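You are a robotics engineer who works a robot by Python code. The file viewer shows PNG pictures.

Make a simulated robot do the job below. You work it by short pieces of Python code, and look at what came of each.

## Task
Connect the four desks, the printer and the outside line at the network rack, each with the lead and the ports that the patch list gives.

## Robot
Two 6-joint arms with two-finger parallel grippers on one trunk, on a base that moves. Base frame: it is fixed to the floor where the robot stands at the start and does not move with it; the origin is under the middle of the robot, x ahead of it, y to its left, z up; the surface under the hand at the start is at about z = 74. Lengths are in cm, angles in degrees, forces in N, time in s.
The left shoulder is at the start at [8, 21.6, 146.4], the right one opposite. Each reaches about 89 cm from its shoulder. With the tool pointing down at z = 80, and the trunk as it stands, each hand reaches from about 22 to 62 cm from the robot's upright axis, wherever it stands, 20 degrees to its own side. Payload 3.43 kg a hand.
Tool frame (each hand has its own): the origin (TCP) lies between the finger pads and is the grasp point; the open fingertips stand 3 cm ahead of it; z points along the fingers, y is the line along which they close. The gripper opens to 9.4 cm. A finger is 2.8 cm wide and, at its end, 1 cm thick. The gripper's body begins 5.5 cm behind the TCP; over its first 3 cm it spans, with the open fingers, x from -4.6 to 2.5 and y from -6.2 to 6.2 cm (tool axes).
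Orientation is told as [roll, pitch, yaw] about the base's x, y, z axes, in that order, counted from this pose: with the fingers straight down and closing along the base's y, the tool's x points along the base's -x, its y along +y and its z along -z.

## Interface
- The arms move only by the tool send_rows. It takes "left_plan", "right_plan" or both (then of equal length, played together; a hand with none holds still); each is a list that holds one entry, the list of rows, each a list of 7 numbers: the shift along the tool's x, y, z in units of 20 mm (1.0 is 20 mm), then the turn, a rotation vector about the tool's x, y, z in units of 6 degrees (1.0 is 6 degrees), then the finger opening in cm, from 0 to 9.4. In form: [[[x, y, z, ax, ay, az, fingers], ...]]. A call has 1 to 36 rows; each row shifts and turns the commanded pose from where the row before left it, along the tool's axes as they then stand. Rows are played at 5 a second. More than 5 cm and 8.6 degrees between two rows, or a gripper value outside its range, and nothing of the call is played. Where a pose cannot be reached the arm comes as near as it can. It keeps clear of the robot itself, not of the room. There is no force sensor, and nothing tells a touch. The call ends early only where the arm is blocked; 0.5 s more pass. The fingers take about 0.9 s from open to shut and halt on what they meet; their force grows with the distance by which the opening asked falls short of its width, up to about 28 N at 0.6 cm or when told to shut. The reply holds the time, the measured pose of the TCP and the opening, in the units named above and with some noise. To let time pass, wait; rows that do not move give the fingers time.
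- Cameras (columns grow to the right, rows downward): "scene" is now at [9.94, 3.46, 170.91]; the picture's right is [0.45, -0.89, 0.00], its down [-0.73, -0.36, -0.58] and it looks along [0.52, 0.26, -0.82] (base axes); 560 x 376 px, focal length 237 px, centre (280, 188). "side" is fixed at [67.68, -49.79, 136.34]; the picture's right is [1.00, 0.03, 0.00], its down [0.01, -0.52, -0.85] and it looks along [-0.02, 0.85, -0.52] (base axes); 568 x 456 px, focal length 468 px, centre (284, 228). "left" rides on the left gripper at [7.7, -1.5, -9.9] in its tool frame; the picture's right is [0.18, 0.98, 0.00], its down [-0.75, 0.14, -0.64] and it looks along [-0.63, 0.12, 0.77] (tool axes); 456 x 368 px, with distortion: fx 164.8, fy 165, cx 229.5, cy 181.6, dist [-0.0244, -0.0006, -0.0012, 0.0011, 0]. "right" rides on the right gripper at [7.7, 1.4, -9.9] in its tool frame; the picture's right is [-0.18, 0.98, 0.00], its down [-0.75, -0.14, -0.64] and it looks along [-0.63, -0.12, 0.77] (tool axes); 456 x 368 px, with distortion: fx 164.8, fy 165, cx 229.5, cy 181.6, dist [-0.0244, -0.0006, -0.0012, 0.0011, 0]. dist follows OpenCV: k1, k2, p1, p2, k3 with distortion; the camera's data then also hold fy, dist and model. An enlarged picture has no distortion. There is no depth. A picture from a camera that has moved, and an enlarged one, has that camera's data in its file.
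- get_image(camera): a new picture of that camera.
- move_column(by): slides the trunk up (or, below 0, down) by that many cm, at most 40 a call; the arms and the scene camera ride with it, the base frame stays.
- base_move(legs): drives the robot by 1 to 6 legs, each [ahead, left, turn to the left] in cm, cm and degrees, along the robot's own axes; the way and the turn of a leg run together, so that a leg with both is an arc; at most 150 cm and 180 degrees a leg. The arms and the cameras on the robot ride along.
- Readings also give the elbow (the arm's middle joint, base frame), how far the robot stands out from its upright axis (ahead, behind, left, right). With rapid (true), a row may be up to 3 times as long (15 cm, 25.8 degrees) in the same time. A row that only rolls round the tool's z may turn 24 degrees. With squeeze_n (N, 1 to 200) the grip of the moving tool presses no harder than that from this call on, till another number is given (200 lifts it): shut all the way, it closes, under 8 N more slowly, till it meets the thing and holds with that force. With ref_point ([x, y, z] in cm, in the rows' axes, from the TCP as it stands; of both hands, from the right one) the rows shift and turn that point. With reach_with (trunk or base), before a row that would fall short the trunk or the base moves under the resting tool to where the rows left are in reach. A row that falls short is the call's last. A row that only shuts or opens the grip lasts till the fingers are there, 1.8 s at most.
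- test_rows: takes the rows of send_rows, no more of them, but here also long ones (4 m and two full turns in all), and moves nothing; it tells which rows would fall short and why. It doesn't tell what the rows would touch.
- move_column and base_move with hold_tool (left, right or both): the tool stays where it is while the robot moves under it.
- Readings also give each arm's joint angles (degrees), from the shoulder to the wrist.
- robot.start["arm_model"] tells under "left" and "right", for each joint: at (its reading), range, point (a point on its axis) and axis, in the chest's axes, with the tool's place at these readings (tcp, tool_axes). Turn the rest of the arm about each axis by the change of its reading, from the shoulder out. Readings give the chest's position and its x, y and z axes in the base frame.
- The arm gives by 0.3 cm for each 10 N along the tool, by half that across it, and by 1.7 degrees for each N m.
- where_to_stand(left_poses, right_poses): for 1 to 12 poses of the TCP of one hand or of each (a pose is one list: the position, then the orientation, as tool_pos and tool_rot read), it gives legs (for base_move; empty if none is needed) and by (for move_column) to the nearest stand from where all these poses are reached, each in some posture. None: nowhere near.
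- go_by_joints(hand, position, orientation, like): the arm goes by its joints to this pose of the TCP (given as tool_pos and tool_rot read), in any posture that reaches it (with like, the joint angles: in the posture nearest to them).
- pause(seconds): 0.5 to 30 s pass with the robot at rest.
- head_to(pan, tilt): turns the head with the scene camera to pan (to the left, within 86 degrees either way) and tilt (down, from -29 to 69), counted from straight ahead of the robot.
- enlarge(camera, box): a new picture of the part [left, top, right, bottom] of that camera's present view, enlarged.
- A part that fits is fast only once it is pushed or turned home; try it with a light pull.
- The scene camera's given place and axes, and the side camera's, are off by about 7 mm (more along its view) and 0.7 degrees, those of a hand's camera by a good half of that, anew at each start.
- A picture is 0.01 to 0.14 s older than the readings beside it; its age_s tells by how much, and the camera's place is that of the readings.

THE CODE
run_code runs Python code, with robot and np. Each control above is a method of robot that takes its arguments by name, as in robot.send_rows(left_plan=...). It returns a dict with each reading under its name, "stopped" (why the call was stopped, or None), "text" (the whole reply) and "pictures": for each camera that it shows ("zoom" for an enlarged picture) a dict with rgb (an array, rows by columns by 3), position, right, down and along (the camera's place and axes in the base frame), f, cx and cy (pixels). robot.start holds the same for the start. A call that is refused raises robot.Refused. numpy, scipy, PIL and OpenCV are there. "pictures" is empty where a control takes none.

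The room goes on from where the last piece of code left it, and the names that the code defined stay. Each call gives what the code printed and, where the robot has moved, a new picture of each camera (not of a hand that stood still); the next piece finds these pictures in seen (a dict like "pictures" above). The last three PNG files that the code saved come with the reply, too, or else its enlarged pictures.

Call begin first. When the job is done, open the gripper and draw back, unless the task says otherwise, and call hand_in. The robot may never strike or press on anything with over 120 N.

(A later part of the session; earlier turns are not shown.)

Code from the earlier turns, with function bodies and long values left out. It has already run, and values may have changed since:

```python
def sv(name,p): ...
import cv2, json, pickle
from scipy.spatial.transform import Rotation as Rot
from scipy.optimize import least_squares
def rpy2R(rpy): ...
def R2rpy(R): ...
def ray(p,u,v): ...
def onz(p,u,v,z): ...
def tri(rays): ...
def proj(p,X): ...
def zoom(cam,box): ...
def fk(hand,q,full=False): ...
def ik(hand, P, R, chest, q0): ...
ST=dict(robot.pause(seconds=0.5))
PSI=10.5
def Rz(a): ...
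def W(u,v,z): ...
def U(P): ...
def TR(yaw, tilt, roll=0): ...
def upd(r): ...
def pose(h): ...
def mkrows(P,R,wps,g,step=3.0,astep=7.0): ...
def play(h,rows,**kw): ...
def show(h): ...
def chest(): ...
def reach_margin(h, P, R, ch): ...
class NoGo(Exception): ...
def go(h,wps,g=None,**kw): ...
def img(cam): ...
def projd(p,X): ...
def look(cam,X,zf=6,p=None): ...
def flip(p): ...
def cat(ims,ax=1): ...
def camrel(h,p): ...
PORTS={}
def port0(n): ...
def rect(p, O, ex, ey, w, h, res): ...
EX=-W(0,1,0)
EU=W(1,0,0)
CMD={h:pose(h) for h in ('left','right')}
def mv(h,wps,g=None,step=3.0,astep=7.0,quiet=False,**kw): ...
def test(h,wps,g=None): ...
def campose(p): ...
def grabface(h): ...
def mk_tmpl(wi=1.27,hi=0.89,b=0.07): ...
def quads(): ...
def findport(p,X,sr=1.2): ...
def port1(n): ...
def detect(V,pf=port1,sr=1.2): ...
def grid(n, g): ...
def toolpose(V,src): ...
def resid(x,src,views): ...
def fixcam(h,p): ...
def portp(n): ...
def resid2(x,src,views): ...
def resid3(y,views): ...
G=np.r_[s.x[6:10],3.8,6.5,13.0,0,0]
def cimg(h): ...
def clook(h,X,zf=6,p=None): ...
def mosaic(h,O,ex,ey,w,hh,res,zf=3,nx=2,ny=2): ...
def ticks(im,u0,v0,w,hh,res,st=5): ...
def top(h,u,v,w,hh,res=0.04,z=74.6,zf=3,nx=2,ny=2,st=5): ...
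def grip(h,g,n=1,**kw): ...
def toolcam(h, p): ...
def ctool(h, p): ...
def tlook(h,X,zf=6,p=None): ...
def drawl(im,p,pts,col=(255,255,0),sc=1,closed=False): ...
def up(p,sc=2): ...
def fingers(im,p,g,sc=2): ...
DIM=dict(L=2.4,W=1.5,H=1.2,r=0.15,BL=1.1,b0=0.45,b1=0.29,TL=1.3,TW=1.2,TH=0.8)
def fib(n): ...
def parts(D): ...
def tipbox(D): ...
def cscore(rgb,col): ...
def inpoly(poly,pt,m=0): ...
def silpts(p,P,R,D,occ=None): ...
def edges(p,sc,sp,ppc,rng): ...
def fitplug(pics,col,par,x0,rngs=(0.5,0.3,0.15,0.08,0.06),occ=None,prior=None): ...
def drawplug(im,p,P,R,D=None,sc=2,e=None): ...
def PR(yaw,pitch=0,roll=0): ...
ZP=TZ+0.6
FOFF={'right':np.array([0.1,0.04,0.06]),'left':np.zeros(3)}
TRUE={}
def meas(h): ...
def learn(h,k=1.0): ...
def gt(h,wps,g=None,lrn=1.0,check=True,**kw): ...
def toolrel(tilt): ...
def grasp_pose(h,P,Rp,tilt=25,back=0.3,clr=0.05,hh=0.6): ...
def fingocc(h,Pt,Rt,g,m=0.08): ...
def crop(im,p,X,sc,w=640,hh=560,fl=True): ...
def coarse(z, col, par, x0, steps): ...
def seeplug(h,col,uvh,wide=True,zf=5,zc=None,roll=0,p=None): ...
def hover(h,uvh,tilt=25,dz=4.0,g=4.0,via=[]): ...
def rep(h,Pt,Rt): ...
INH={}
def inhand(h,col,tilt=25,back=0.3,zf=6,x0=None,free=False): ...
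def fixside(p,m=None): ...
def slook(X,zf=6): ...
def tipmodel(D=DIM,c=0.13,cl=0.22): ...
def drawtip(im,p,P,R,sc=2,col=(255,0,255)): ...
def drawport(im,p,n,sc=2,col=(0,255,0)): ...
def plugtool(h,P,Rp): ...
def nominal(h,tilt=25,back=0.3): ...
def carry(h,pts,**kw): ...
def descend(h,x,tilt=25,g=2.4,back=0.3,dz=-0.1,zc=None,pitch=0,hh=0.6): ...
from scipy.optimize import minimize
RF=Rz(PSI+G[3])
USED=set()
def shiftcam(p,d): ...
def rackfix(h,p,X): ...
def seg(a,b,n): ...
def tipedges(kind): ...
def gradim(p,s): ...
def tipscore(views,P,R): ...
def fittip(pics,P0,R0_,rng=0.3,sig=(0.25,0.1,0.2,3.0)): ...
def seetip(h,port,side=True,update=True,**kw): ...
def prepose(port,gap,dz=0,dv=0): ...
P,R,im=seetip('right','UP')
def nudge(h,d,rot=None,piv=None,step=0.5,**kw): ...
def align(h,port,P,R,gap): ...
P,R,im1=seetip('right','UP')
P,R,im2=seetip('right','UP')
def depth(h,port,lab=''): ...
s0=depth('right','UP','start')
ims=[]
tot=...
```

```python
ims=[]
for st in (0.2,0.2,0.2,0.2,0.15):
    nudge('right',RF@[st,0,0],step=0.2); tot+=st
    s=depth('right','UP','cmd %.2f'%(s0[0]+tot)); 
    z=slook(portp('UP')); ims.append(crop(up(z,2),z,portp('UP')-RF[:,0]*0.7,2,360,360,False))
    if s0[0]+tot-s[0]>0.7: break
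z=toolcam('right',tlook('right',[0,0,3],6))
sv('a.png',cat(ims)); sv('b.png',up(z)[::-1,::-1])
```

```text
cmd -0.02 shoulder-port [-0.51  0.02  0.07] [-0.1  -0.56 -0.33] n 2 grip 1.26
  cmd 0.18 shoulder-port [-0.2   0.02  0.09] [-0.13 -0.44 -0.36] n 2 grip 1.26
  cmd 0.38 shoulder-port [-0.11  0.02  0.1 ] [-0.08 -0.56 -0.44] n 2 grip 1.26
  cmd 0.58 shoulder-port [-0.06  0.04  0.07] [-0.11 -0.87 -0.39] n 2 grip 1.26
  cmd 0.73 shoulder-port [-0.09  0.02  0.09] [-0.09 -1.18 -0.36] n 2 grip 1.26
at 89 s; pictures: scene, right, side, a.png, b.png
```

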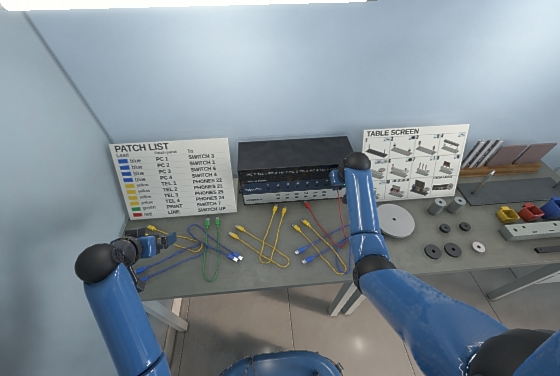

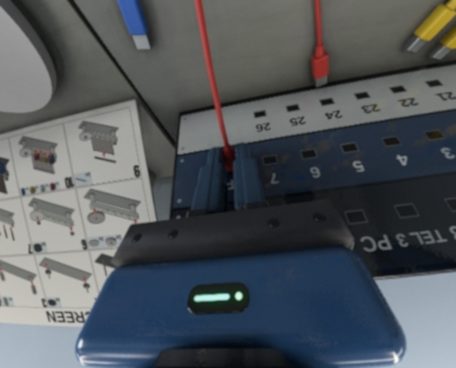

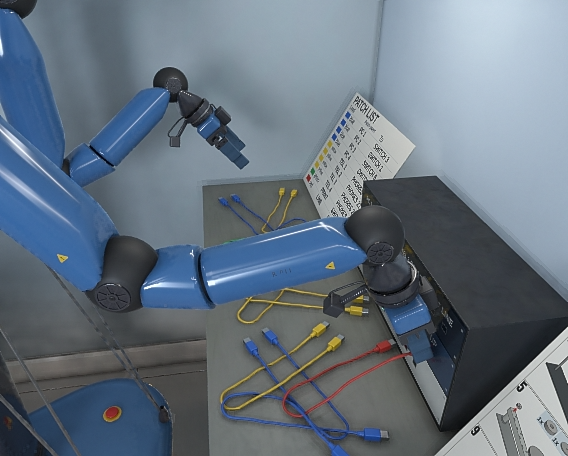

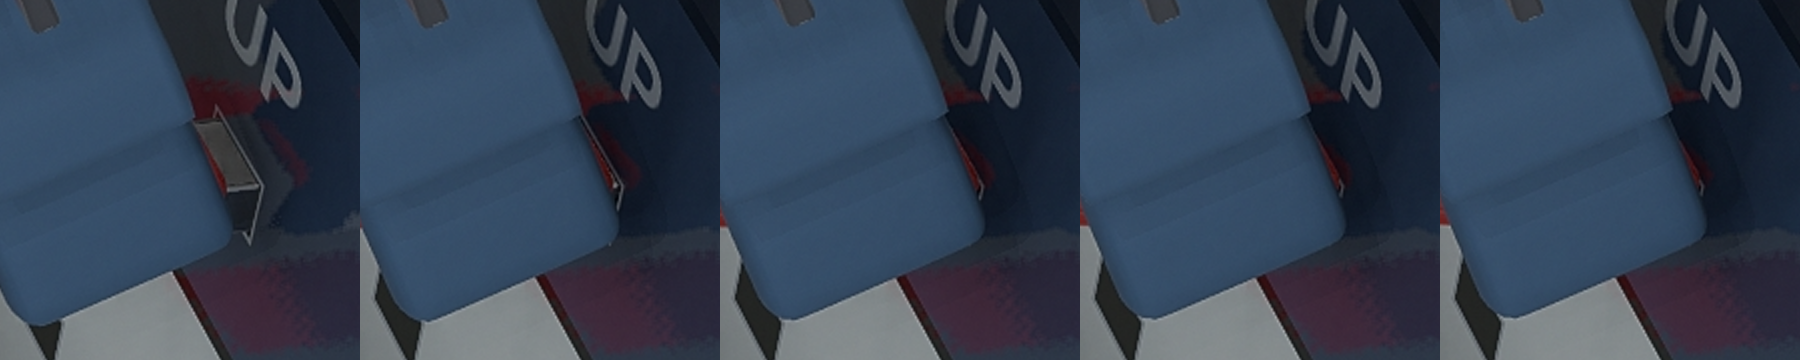

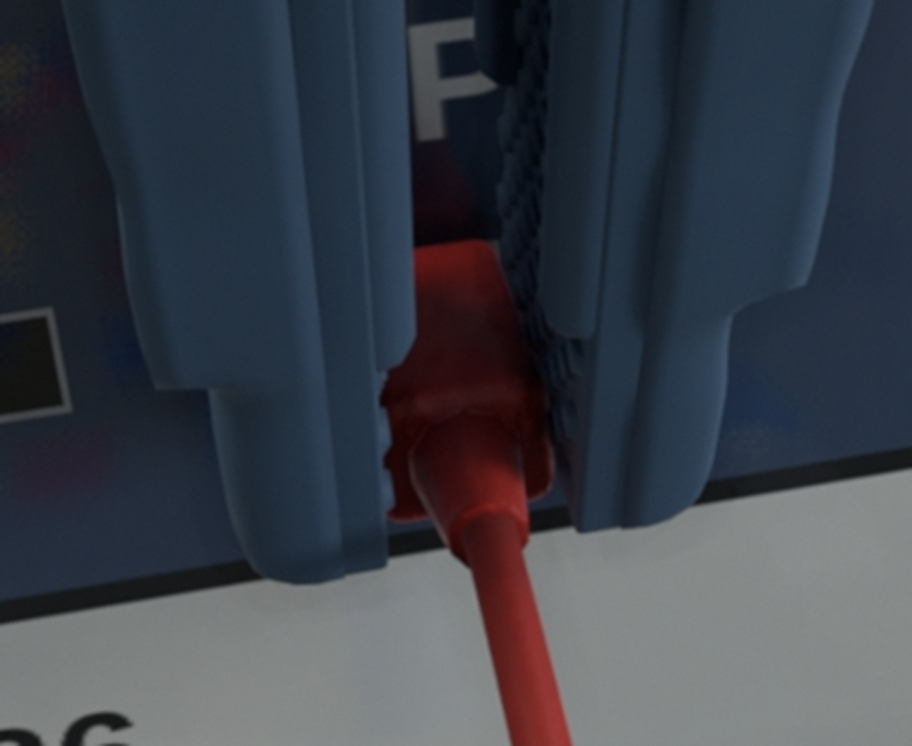

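```python
nudge('right',RF@[-0.8,0,0],step=0.3); tot-=0.8; s=depth('right','UP','cmd %.2f'%(s0[0]+tot))
nudge('right',RF@[-0.3,0,0],step=0.3); tot-=0.3; s=depth('right','UP','cmd %.2f'%(s0[0]+tot))
nudge('right',RF@[0.6,0,0],step=0.3); tot+=0.6; s=depth('right','UP','cmd %.2f'%(s0[0]+tot))
nudge('right',RF@[-0.3,0,0],step=0.3)
grip('right',2.4); USED.add('UP')
nudge('right',RF@[-0.6,0,1.0],step=0.6); nudge('right',RF@[-2,0,3.0],step=1.5)
def seated(h,port,col,side=True):
    p=cimg(h); X=portp(port); d,n,e=rackfix(h,p,X); Pt,Rt=ctool(h,shiftcam(p,d))
    zh=shiftcam(clook(h,X-RF[:,0]*1.5,6,p),d); zs=slook(X-RF[:,0]*1.5)
    par=lambda x,j:(X+RF@x[:3],RF@Rot.from_euler('y',-x[3],degrees=True).as_matrix(),DIM)
    x,inf=fitplug([zh]+([zs] if side else []),col,par,np.zeros(4),rngs=(0.3,0.15,0.08,0.06),prior=lambda x:x*[0,0.03,0.03,0.002])
    print(' seated',port,x,inf['med'],inf['n'])
    a=drawplug(up(zh),zh,*par(x,0)); b=drawplug(up(zs),zs,*par(x,0))
    return cat([crop(a,zh,X-RF[:,0]*1.5,2,520,520),crop(b,zs,X-RF[:,0]*1.5,2,640,520,False)])
sv('a.png',seated('right','UP','r'))
```

```text
cmd -0.07 shoulder-port [-0.08  0.03  0.07] [-0.15 -0.08 -0.44] n 2 grip 1.26
  cmd -0.37 shoulder-port [-0.1   0.03  0.08] [-0.23  0.13 -0.55] n 2 grip 1.26
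  cmd 0.23 shoulder-port [-0.15  0.02  0.12] [-0.19 -0.45 -0.43] n 2 grip 1.26
 seated UP [0.03 0.02 0.   0.08] 0.005 [(86, 86), (102, 102)]
at 94 s; pictures: scene, right, side, a.png
```

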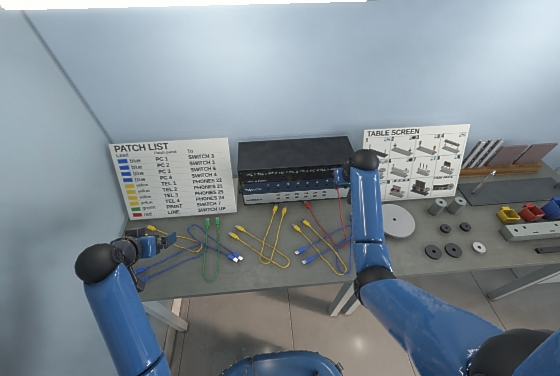

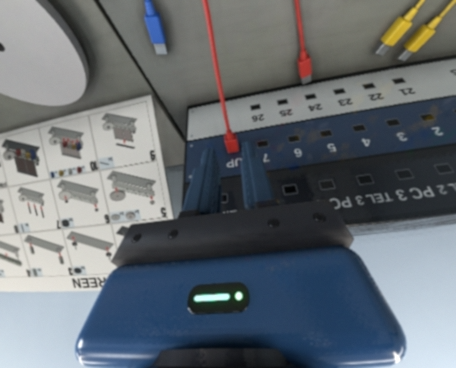

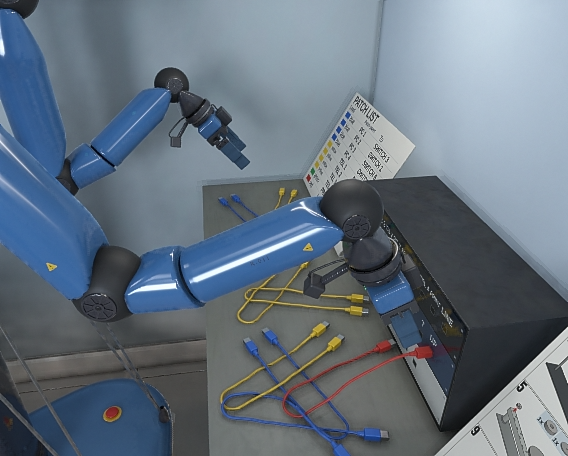

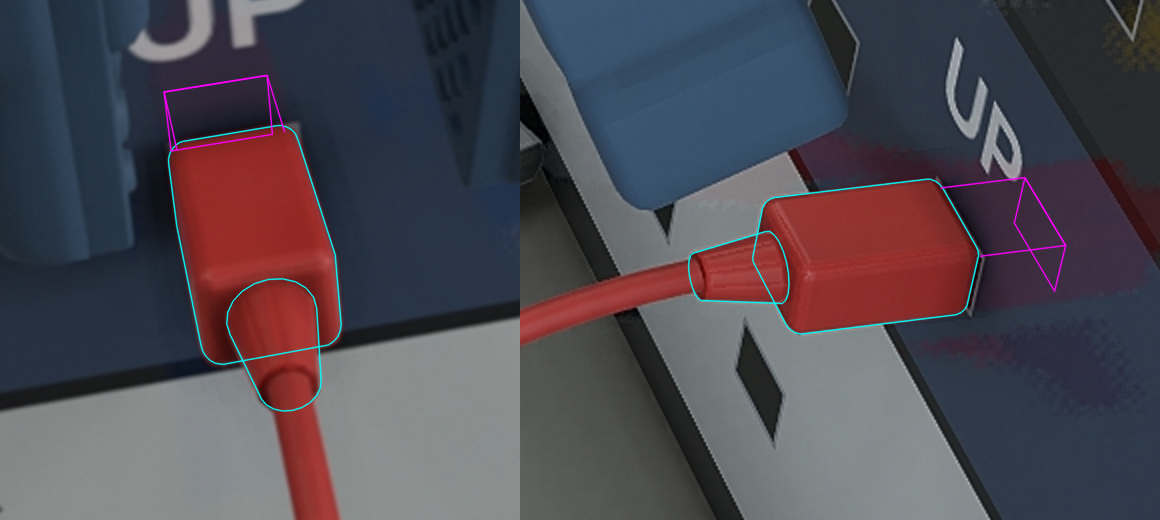

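```python
def setlen(): pass
def approach(h,port,via=[],side=True,**kw):
    w=[plugtool(h,W(*q[:3]),PR(*q[3:])) for q in via]+[plugtool(h,*prepose(port,2.0)),plugtool(h,*prepose(port,1.0))]
    gt(h,w,step=1.5)
    sig=(0.25,0.04,0.15,3.0) if side else (0.1,0.04,0.05,1.0)
    P,R,im1=seetip(h,port,side,update=False,sig=sig,**kw)
    for gap in (0.55,0.4,0.3):
        align(h,port,P,R,gap)
        P,R,im2=seetip(h,port,side,update=False,sig=sig,**kw)
        t=RF.T@(P+R@[1.35,0,0]-portp(port))
        if abs(t[1])<0.07 and abs(t[2])<0.07: break
    Pt,Rt=TRUE[h]; INH[h]=(Rt.T@(P-Pt),Rt.T@R)
    return cat([im1,im2],0)
def push(h,port,col,side=True,rel=2.3,over=0.65):
    s0=depth(h,port,'start'); c=s0[0]
    nudge(h,RF@[-0.85-c,0,0],step=0.2); c=-0.85; s=depth(h,port,'cmd %.2f'%c)
    if c-s[0]>0.33:
        print('NOT ENTERING'); nudge(h,RF@[-1.0,0,0]); return slook(portp(port))['rgb']
    nudge(h,RF@[over-c,0,0],step=0.2); c=over; s=depth(h,port,'cmd %.2f'%c)
    if s[0]<-0.3:
        nudge(h,RF@[0.25,0,0],step=0.2); c+=0.25; s=depth(h,port,'cmd %.2f'%c)
    if s[0]<-0.3:
        print('NOT HOME'); nudge(h,RF@[s[0]-c,0,0]); return slook(portp(port))['rgb']
    home=s[0]
    nudge(h,RF@[home-0.33-c,0,0],step=0.3); c=home-0.33; s=depth(h,port,'pull %.2f'%c)
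    nudge(h,RF@[home+0.4-c,0,0],step=0.3); nudge(h,RF@[-0.35,0,0],step=0.3)
    grip(h,rel); USED.add(port)
    nudge(h,RF@[-0.6,0,1.0],step=0.6); nudge(h,RF@[-1.5,0,2.2],step=1.5)
    return seated(h,port,col,side)
def close_lift(h,tilt=25,back=0.3,dz=2.0):
    w=grip(h,0.0); nominal(h,tilt,back); print(' grip',w)
    nudge(h,np.array([0,0,dz]),step=1.0)
    return w
h='right'
P,R,_=meas(h)
p=hover(h,[82.3,-5.55,11],g=4.0,dz=3,via=[(W(80,-5,P[2]),R)])
x,im2,y=seeplug(h,'r',[82.3,-5.55,11],p=p)
im=descend(h,x,g=3.0); sv('a.png',cat([im2,im]))
```

```text
plug [84.98 -4.4  15.77] 0.007 [(64, 82)] | free [85.36 -4.3  17.41 74.45  0.34  0.23] 0.002
  true-target [-0.09 -0.07  0.03] [ 0.14 -0.11  0.29]
at 99 s; pictures: scene, right, side, a.png
```

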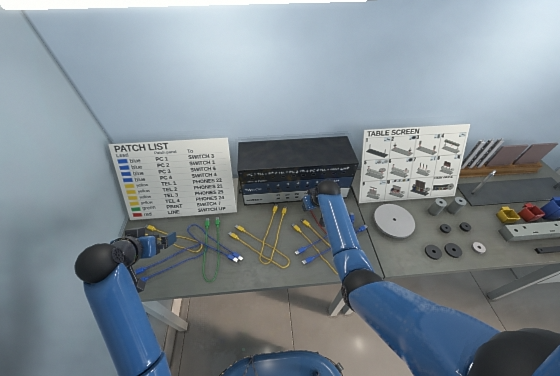

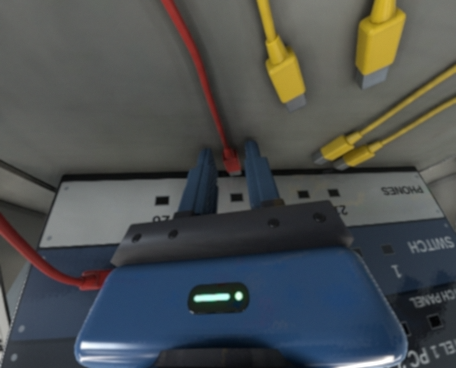

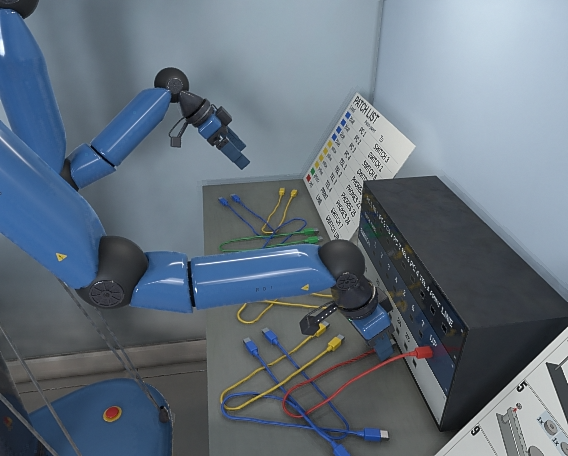

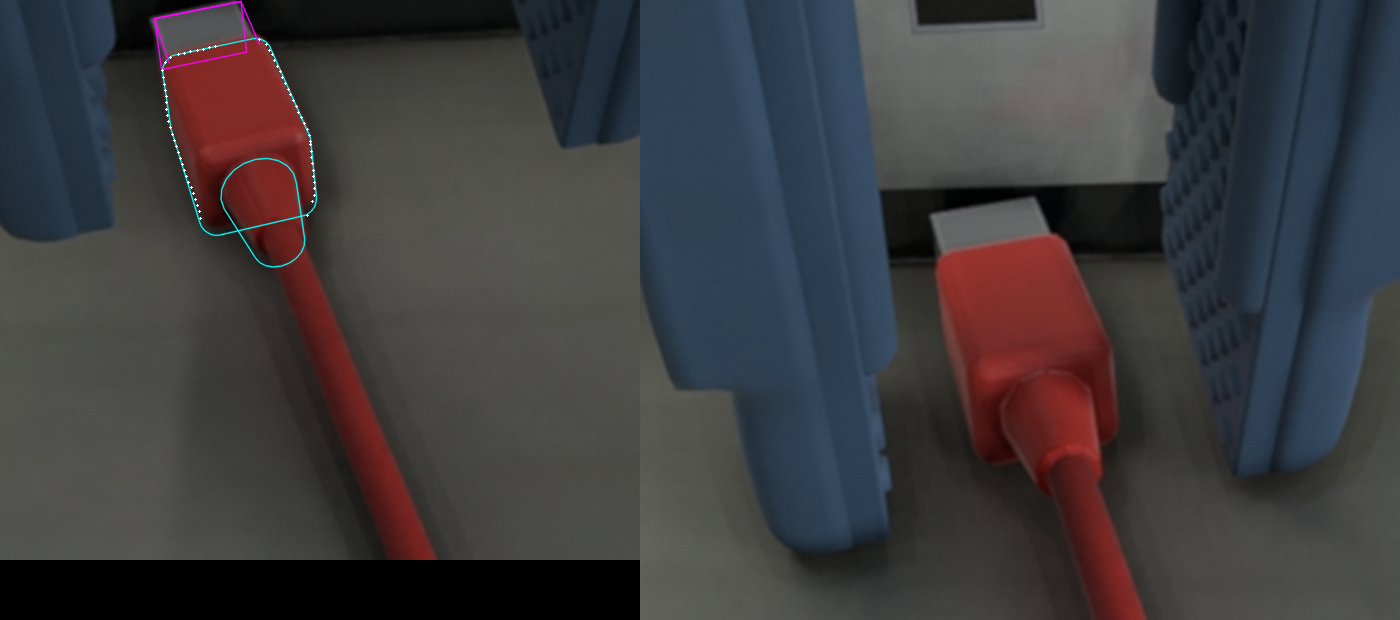

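```python
ZP=74.53
def descend(h,x,col,tilt=25,g=2.4,back=0.3,dz=-0.03,zc=None,pitch=0,hh=0.6,roll=0,fix=True,pre=True):
    zc=ZP if zc is None else zc
    Pg,Rg=grasp_pose(h,W(x[0],x[1],zc),PR(x[2],pitch),tilt,back,hh=hh)
    if pre:
        gt(h,[(Pg+[0,0,2.0],Rg)],g=g,lrn=0.6); grip(h,g)
        p=gt(h,[(Pg+[0,0,dz],Rg)],step=1.0,lrn=0); rep(h,Pg,Rg)
    x2,im,y=seeplug(h,col,x,wide=False,zc=zc,roll=roll,zf=6)
    Pt,Rt=TRUE[h]; P2,R2=grasp_pose(h,W(x2[0],x2[1],zc),PR(x2[2],pitch),tilt,back,hh=hh)
    d=PR(x2[2]).T@(P2-Pt); print('  grasp error (fwd,left)',d[:2],'yaw',round(x2[2]-x[2],1))
    if fix and 0.13<np.hypot(*d[:2])<0.7:
        nudge(h,PR(x2[2])@[d[0],d[1],0.0]+[0,0,0.1]); nudge(h,np.array([0,0,-0.1]))
    return im
meas(h)
im=descend(h,[85.2,-4.35,16.5],'r',pre=False)
close_lift(h,dz=1.5)
im2=approach(h,'LINE',via=[(82.5,-5,78,10),(81,-7,88,0),(81,-10,90.4,0),(81.5,-17.3,90.4,0)])
sv('a.png',im); sv('b.png',im2)
```

```text
plug [85.35 -4.3  17.4 ] 0.003 [(80, 80)] | free [85.35 -4.3  17.52 74.55  1.2   0.28] 0.001
  grasp error (fwd,left) [ 0.5  -0.06] yaw 0.9
 grip 1.27
 ports 3 0.03 camfix [ 0.03 -0.02  0.09] | fit [-0.03 -0.02 -0.13  0.98] 51.9 | tip-port [-1.13 -0.15 -0.07] yaw,pitch,roll [0.01 0.65 0.41]
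 ports 3 0.14 camfix [0.08 0.03 0.02] | fit [-0.01 -0.05 -0.13 -1.14] 53.0 | tip-port [-0.54  0.03 -0.01] yaw,pitch,roll [ 0.01 -1.97 -0.18]
at 107 s; pictures: scene, right, side, a.png, b.png
```

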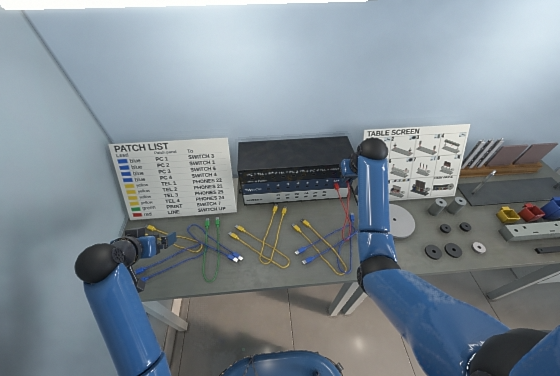

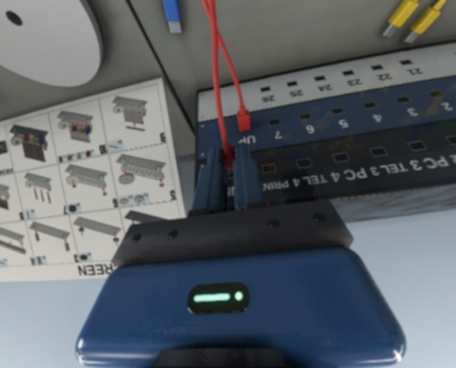

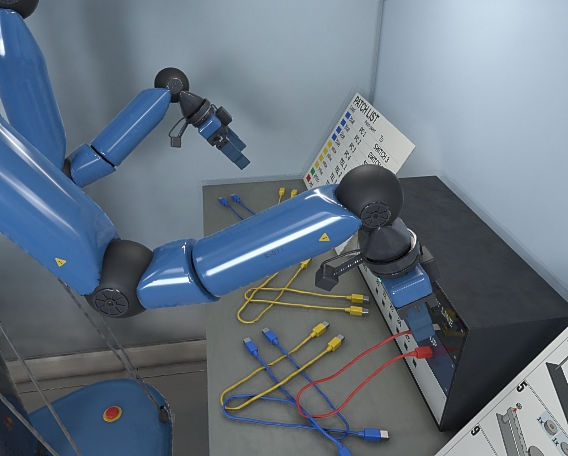

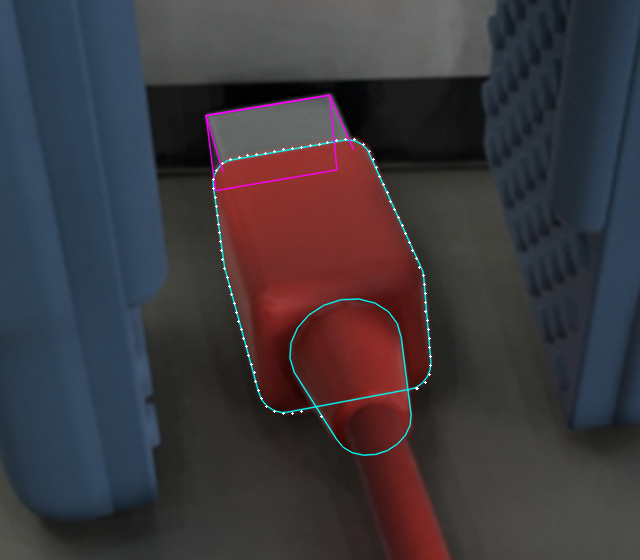

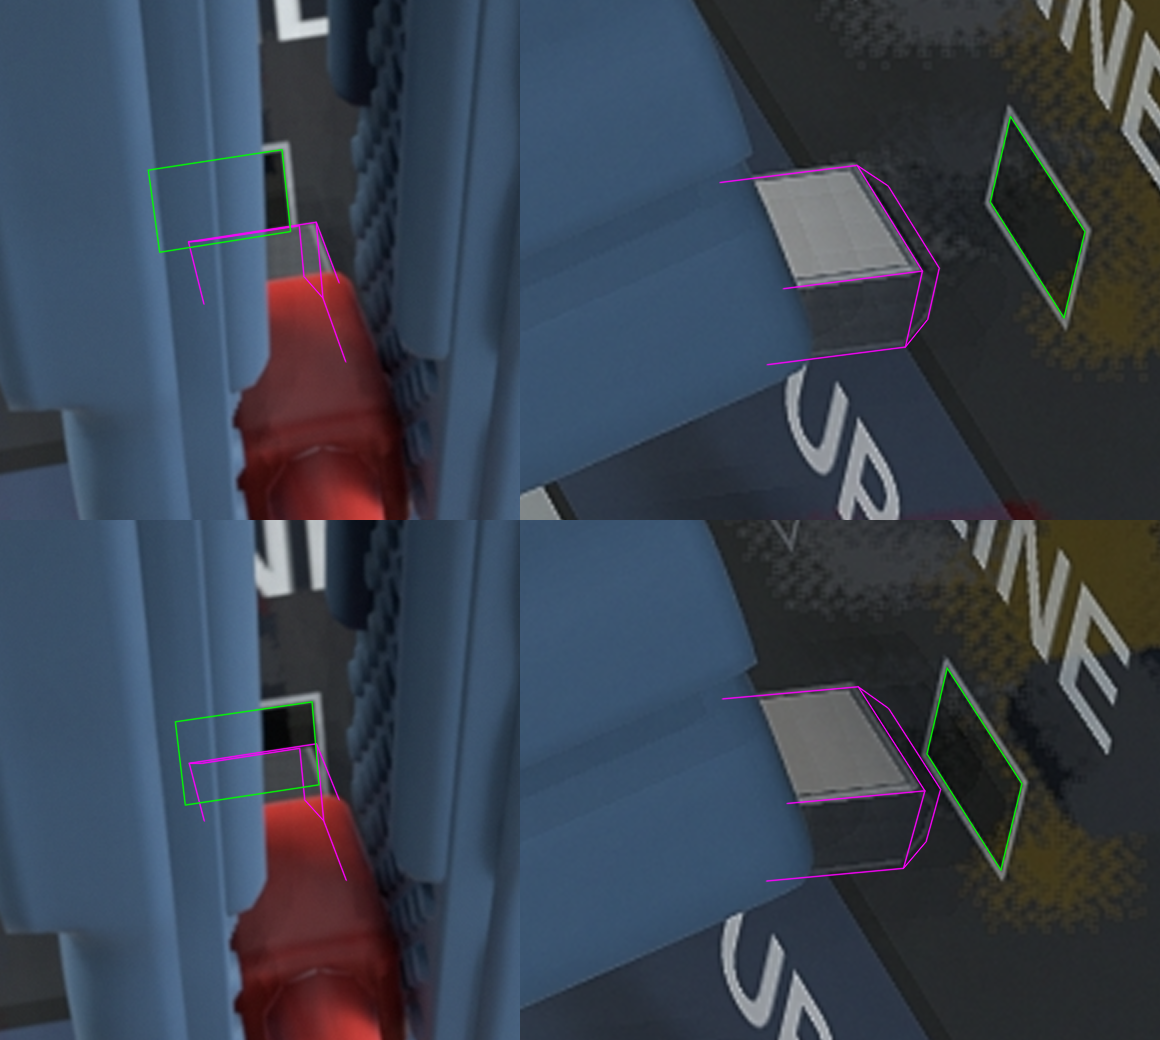

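```python
im=push(h,'LINE','r'); sv('a.png',im)
```

```text
start shoulder-port [-1.88  0.03  0.04] [ 0.01 -1.97 -0.18] n 3 grip 1.27
  cmd -0.85 shoulder-port [-0.77 -0.02  0.  ] [-0.02 -2.03 -0.12] n 2 grip 1.27
  cmd 0.65 shoulder-port [ 0.02 -0.04  0.05] [-0.05 -2.66 -0.08] n 2 grip 1.27
  pull -0.31 shoulder-port [-0.01 -0.04  0.08] [-0.08 -1.49 -0.36] n 2 grip 1.27
 seated LINE [0.03 0.02 0.02 0.18] 0.004 [(87, 87), (102, 103)]
at 115 s; pictures: scene, right, side, a.png
```

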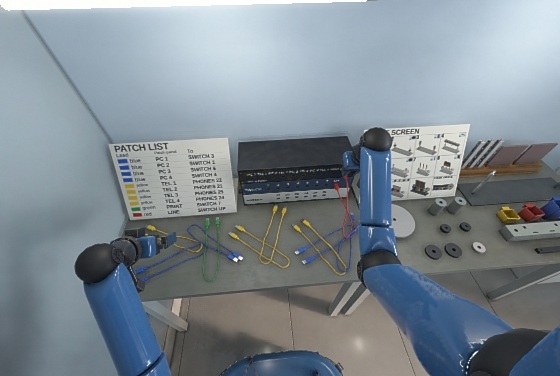

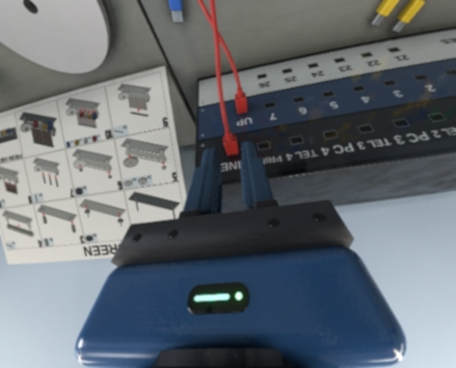

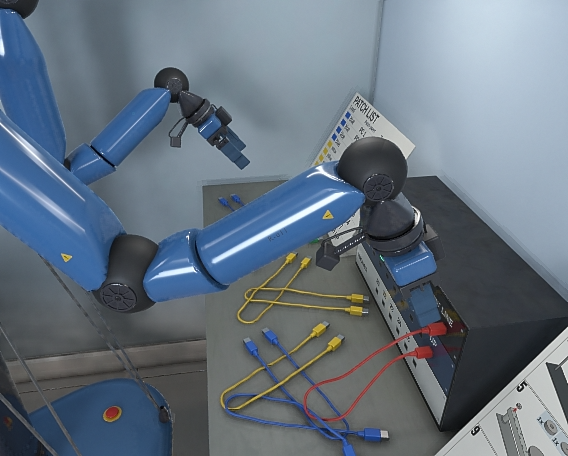

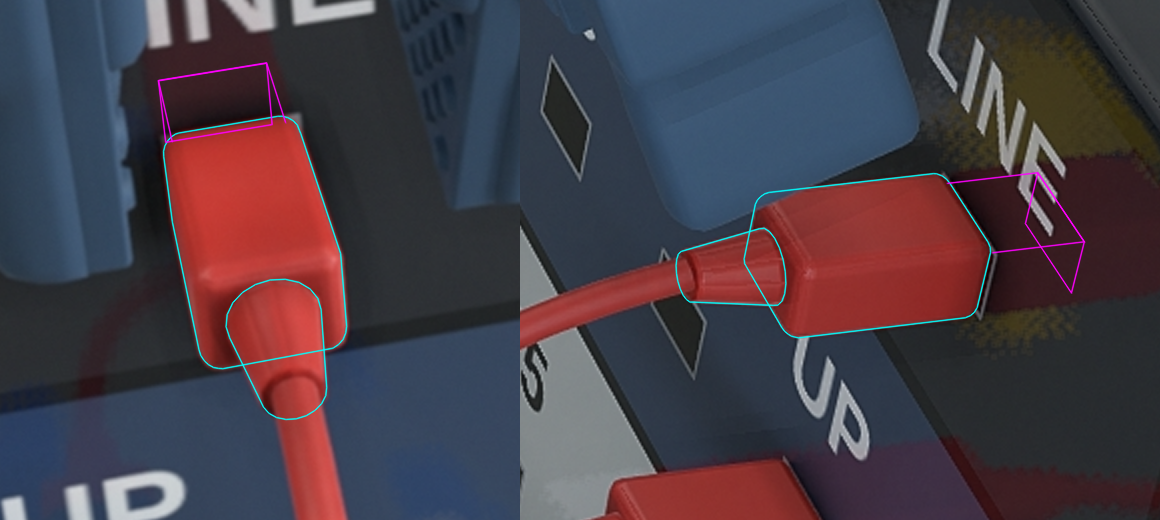

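```python
import inspect
def approach(h,port,via=[],side=True,**kw):
    w=[plugtool(h,W(*q[:3]),PR(*q[3:])) for q in via]+[plugtool(h,*prepose(port,2.0)),plugtool(h,*prepose(port,1.0))]
    gt(h,w,step=1.5)
    sig=kw.pop('sig',(0.2,0.04,0.15,0.8) if side else (0.08,0.04,0.05,0.5))
    P,R,im1=seetip(h,port,side,update=False,sig=sig,**kw)
    for gap in (0.55,0.4,0.3):
        align(h,port,P,R,gap)
        P,R,im2=seetip(h,port,side,update=False,sig=sig,**kw)
        t=RF.T@(P+R@[1.35,0,0]-portp(port))
        if abs(t[1])<0.07 and abs(t[2])<0.07: break
    Pt,Rt=TRUE[h]; INH[h]=(Rt.T@(P-Pt),Rt.T@R)
    return cat([im1,im2],0)
def survey(u,v,w,hh,res=0.05,cam='scene',nx=2,ny=2,zf=6):
    im,zs=mosaic(cam,W(u,v,74.6),EX,-EU,w,hh,res,zf,nx,ny); return ticks(im,u,v,w,hh,res)
gt(h,[(W(74,-12,97),TR(0,28)),(W(64,-8,92),TR(0,24))],g=9.0)
im,_=top(h,70,-8,38,34,0.04,z=74.6,zf=3,nx=3,ny=3); sv('a.png',im)
sv('b.png',zoom('side',[200,290,420,456]))
```

```text
at 117 s; pictures: scene, right, side, a.png, b.png
```

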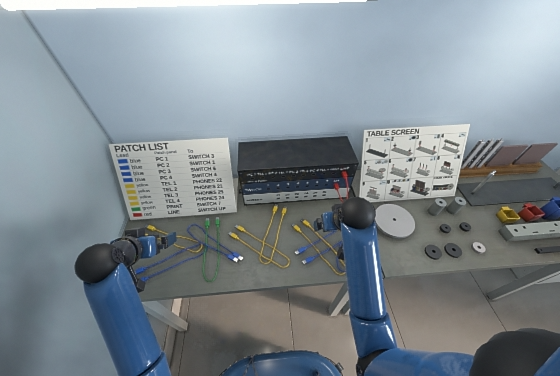

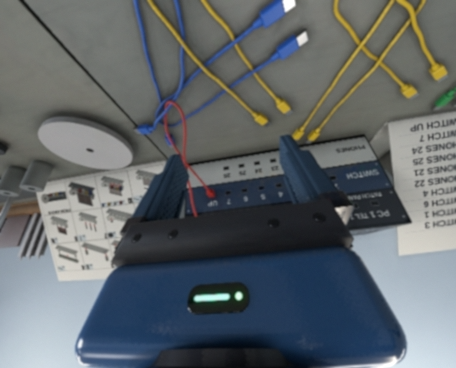

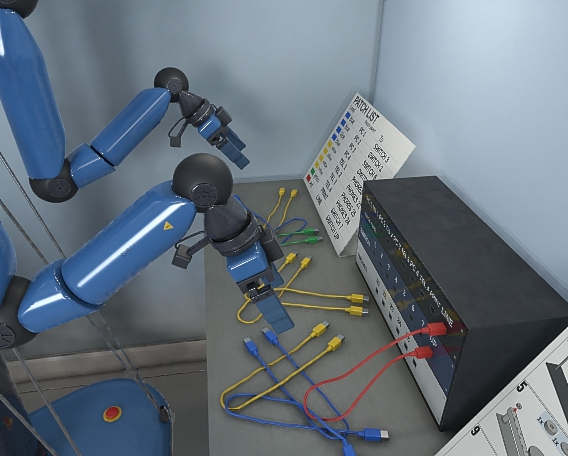

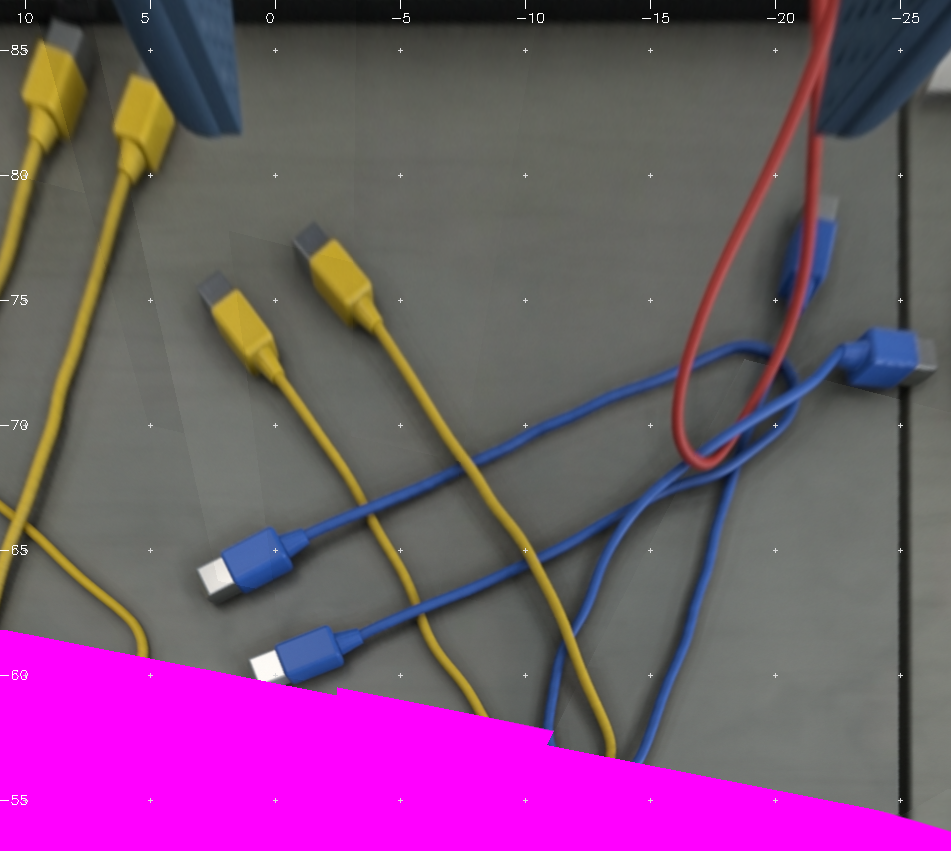

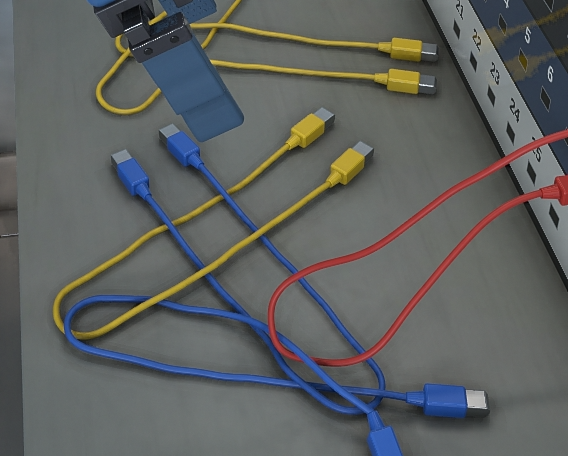

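```python
def pick(h,col,guess,tilt=25,g=2.8,via=[],back=0.3,dz=3,gh=4.0):
    p=hover(h,guess,tilt=tilt,g=gh,dz=dz,via=via)
    x,im1,y=seeplug(h,col,guess,p=p)
    if np.hypot(*(x[:2]-guess[:2]))>1.0 or abs(x[2]-guess[2])>10:
        p=hover(h,x,tilt=tilt,g=gh,dz=dz); x,im1,y=seeplug(h,col,x,p=p,wide=False)
    if abs(y[3]-ZP)>0.3 or abs(y[4])>6 or abs(y[5])>6:
        print('NOT FLAT?'); return x,im1,False
    im2=descend(h,x,col,tilt=tilt,g=g,back=back)
    return x,cat([im1,im2]),True
x,im,ok=pick(h,'y',[76.9,-1.9,37],g=2.6); sv('a.png',im)
```

```text
plug [76.51 -1.92 39.97] 0.005 [(92, 92)] | free [76.62 -1.85 40.28 74.43  1.54  0.33] 0.004
  true-target [ 0.02 -0.15 -0.13] [ 0.15  0.17 -0.24]
 plug [76.3  -2.17 38.74] 0.009 [(80, 80)] | free [76.69 -1.87 40.49 74.27  1.92  0.7 ] 0.001
  grasp error (fwd,left) [-0.24  0.12] yaw -1.2
at 122 s; pictures: scene, right, side, a.png
```

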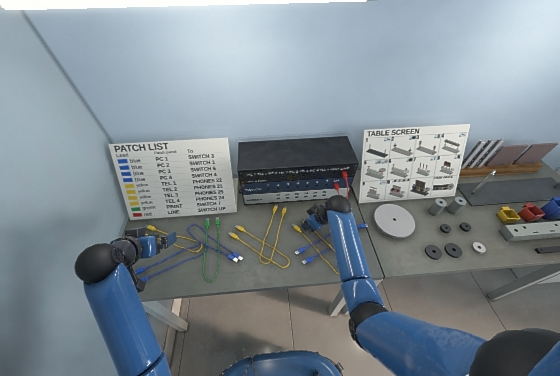

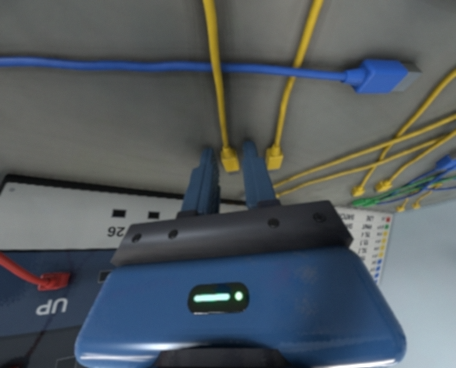

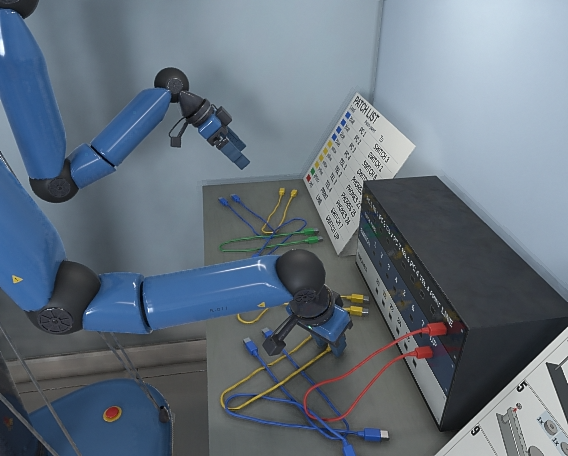

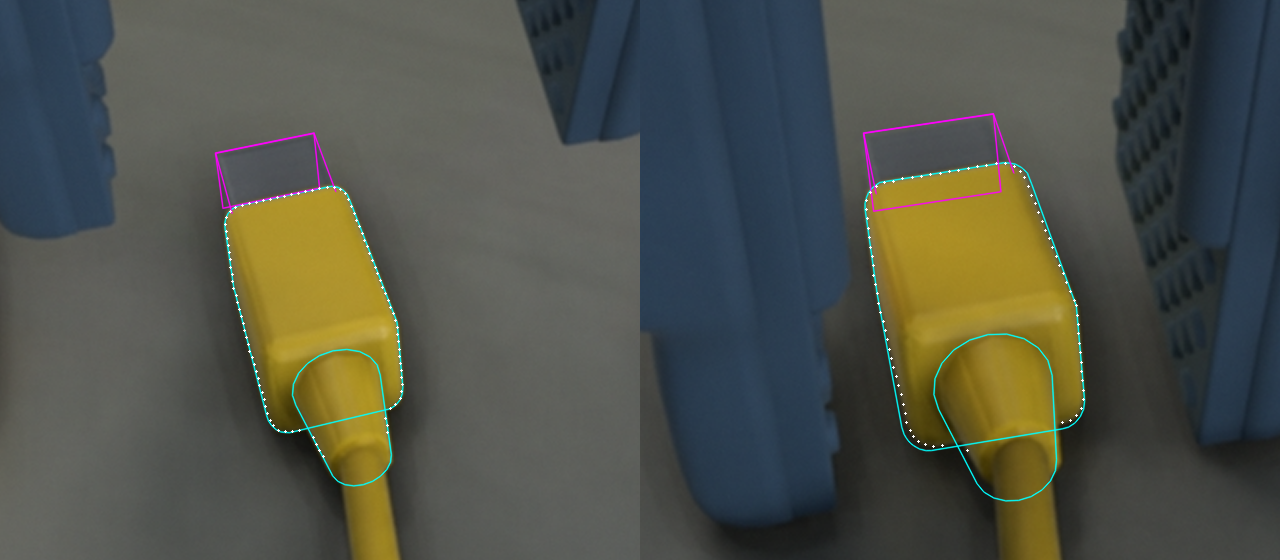

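```python
PRE={}
def relplug(h,col,x,roll=0,zf=6):
    # free six-dof fit of a plug near x=(u,v,yaw[,z,pitch,roll])
    p=cimg(h); Pt,Rt=ctool(h,p); TRUE[h]=(Pt,Rt)
    y=np.array(x,float) if len(x)==6 else np.r_[x[:3],ZP,0,roll]
    X=W(y[0],y[1],y[3])+PR(y[2])@[-1.2,0,0]; z=clook(h,X,zf,p)
    occ=fingocc(h,Pt,Rt,ST[h+'_grip_width']); par6=lambda y,j:(W(y[0],y[1],y[3]),PR(y[2],y[4],y[5]),DIM); y0=y.copy()
    y,inf=fitplug([z],col,par6,y,rngs=(0.3,0.2,0.12,0.08,0.06),occ=occ,prior=lambda y:(y[3:]-y0[3:])*[0.02,0.002,0.002])
    im=drawplug(up(z),z,*par6(y,0),e=inf['e'][0])
    return y,inf,crop(im,z,X,2)
def settle(h,col,y,tilt=25,back=0.3,hh=0.6,n=3,usepitch=False):
    for i in range(n):
        y,inf,im=relplug(h,col,y); Pt,Rt=TRUE[h]
        Pp=W(y[0],y[1],y[3]); Rp=PR(y[2],y[4] if usepitch else 0)
        P2,R2=grasp_pose(h,Pp,Rp,tilt,back,clr=0.08,hh=hh); d=PR(y[2]).T@(P2-Pt)
        dy=np.degrees(Rot.from_matrix(R2@Rt.T).as_rotvec()[2])
        print('  plug',y,inf['med'],inf['n'],'err',d,'yaw',round(dy,1))
        if (abs(d[0])<0.12 and abs(d[1])<0.15 and abs(d[2])<0.09 and abs(dy)<4) or i==n-1 or np.abs(d).max()>0.9: break
        d[2]=np.clip(d[2],-0.2,0.3); nudge(h,PR(y[2])@d,Rz(dy) if abs(dy)>2 else np.eye(3),Pp)
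    # in-hand forecast: jaws centre and square the plug
    Pn,Rn=grasp_pose(h,np.zeros(3),np.eye(3),tilt,back); Ri=Rn.T
    ax=Rt.T@PR(y[2],y[4])[:,0]; pit=np.degrees(np.arctan2(ax@Ri[:,2],ax@Ri[:,0]))
    Pi=Rt.T@(Pp-Pt); Pi[1]=FOFF[h][1]*0.5
    PRE[h]=(Pi,Ri@Rot.from_euler('y',-pit*0.7,degrees=True).as_matrix())
    return y,im
def descend(h,y,col,tilt=25,g=2.4,back=0.3,hh=0.6,usepitch=False):
    Pg,Rg=grasp_pose(h,W(y[0],y[1],y[3]),PR(y[2],y[4] if usepitch else 0),tilt,back,hh=hh)
    gt(h,[(Pg+[0,0,2.0],Rg)],g=g,lrn=0.6); grip(h,g)
    gt(h,[(Pg+[0,0,0.05],Rg)],step=1.0,lrn=0)
    return settle(h,col,y,tilt,back,hh,usepitch=usepitch)
def pick(h,col,guess,tilt=25,g=2.8,via=[],back=0.3,dz=3,gh=4.0):
    p=hover(h,guess,tilt=tilt,g=gh,dz=dz,via=via)
    x,im1,y=seeplug(h,col,guess,p=p)
    if np.hypot(*(x[:2]-guess[:2]))>1.0 or abs(x[2]-guess[2])>10:
        p=hover(h,x,tilt=tilt,g=gh,dz=dz); x,im1,y=seeplug(h,col,x,p=p,wide=False)
    if abs(y[3]-ZP)>0.35 or abs(y[4])>6 or abs(y[5])>6:
        print('NOT FLAT?'); return y,im1,False
    y,im2=descend(h,y,col,tilt=tilt,g=g,back=back)
    return y,cat([im1,im2]),True
def close_lift(h,dz=2.0):
    w=grip(h,0.0); INH[h]=PRE[h]; print(' grip',w)
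    nudge(h,np.array([0,0,dz]),step=1.0)
    return w
y,im=settle(h,'y',[76.65,-1.87,40.3]); sv('a.png',im)
w=close_lift(h)
if 1.2<w<1.35:
    im2=approach(h,'P25',via=[(78,-4,77.5,25),(81,-7,77.4,5)]); sv('b.png',im2)
```

```text
plug [76.66 -1.81 40.61 74.37  1.73  0.74] 0.001 [(82, 82)] err [ 0.37 -0.13 -0.13] yaw 0.8
  plug [76.73 -1.74 40.63 74.45  1.95  0.65] 0.001 [(80, 80)] err [ 0.23 -0.08 -0.08] yaw 0.9
  plug [76.67 -1.77 40.53 74.53  1.62  0.54] 0.001 [(81, 81)] err [ 0.    0.02 -0.08] yaw 0.9
 grip 1.28
 ports 2 0.09 camfix [ 0.08 -0.11  0.03] | fit [-0.19 -0.01  0.02 -0.08] 41.0 | tip-port [-1.08 -0.02  0.15] yaw,pitch,roll [ 0.19 -0.11  0.15]
 ports 3 0.08 camfix [ 0.06 -0.04 -0.01] | fit [-0.25 -0.    0.04 -0.07] 48.4 | tip-port [-0.6   0.12 -0.09] yaw,pitch,roll [-0.34 -0.04  0.15]
 ports 3 0.03 camfix [ 0.05 -0.02  0.05] | fit [-0.21 -0.    0.03 -0.27] 48.7 | tip-port [-0.3  -0.05 -0.05] yaw,pitch,roll [ 0.13 -0.34 -0.33]
at 129 s; pictures: scene, right, side, a.png, b.png
```

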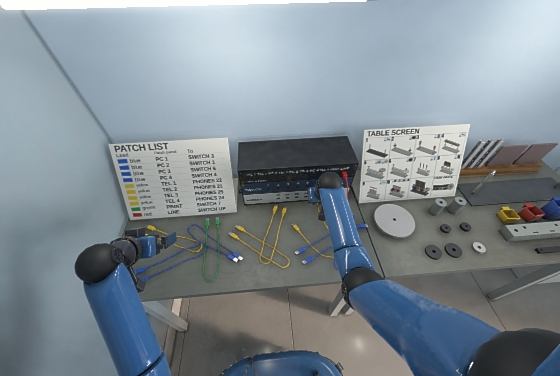

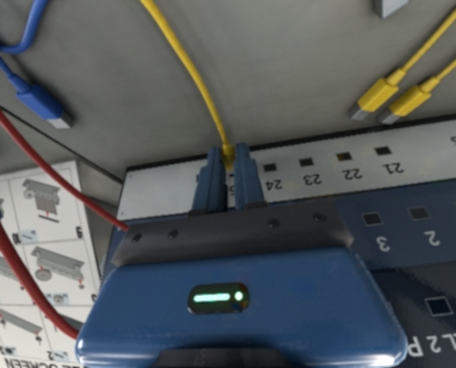

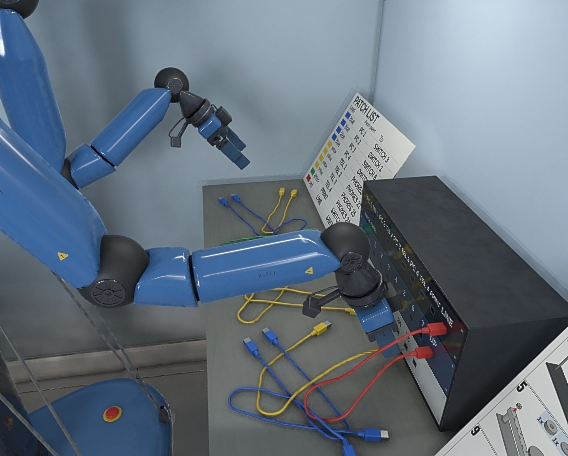

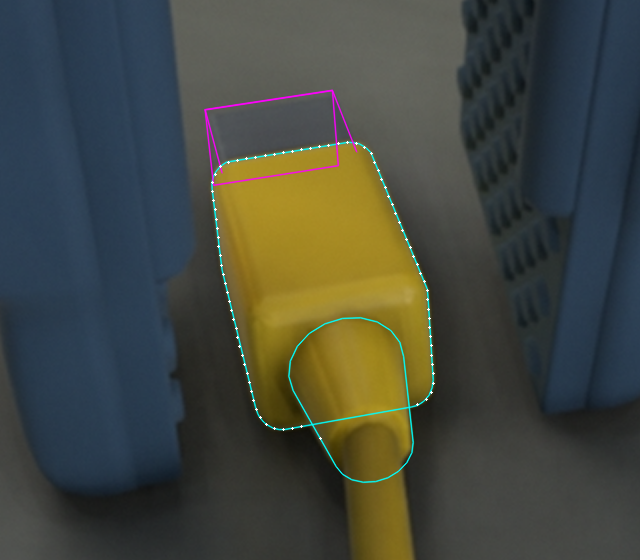

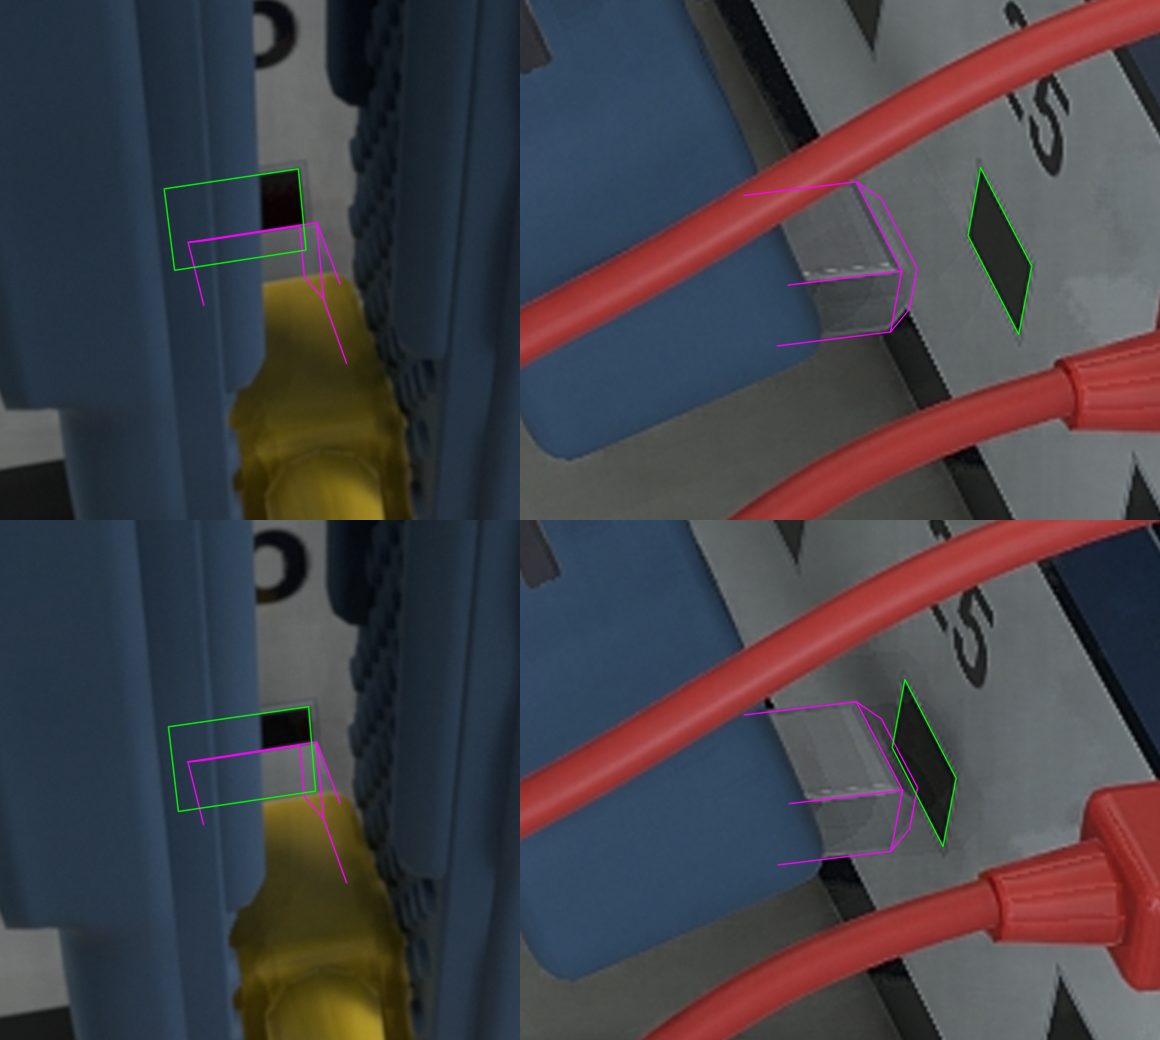

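```python
im=push(h,'P25','y'); sv('a.png',im)
```

```text
start shoulder-port [-1.64 -0.05 -0.04] [ 0.13 -0.34 -0.33] n 3 grip 1.28
  cmd -0.85 shoulder-port [-0.94  0.01 -0.03] [ 0.11 -0.37 -0.33] n 2 grip 1.28
  cmd 0.65 shoulder-port [ 0.02 -0.04  0.01] [ 0.27 -0.79 -0.26] n 2 grip 1.28
  pull -0.31 shoulder-port [ 0.05 -0.03 -0.01] [ 0.19  0.17 -0.4 ] n 2 grip 1.28
 seated P25 [ 0.01 -0.03  0.02 -0.47] 0.003 [(84, 84), (78, 103)]
at 136 s; pictures: scene, right, side, a.png
```

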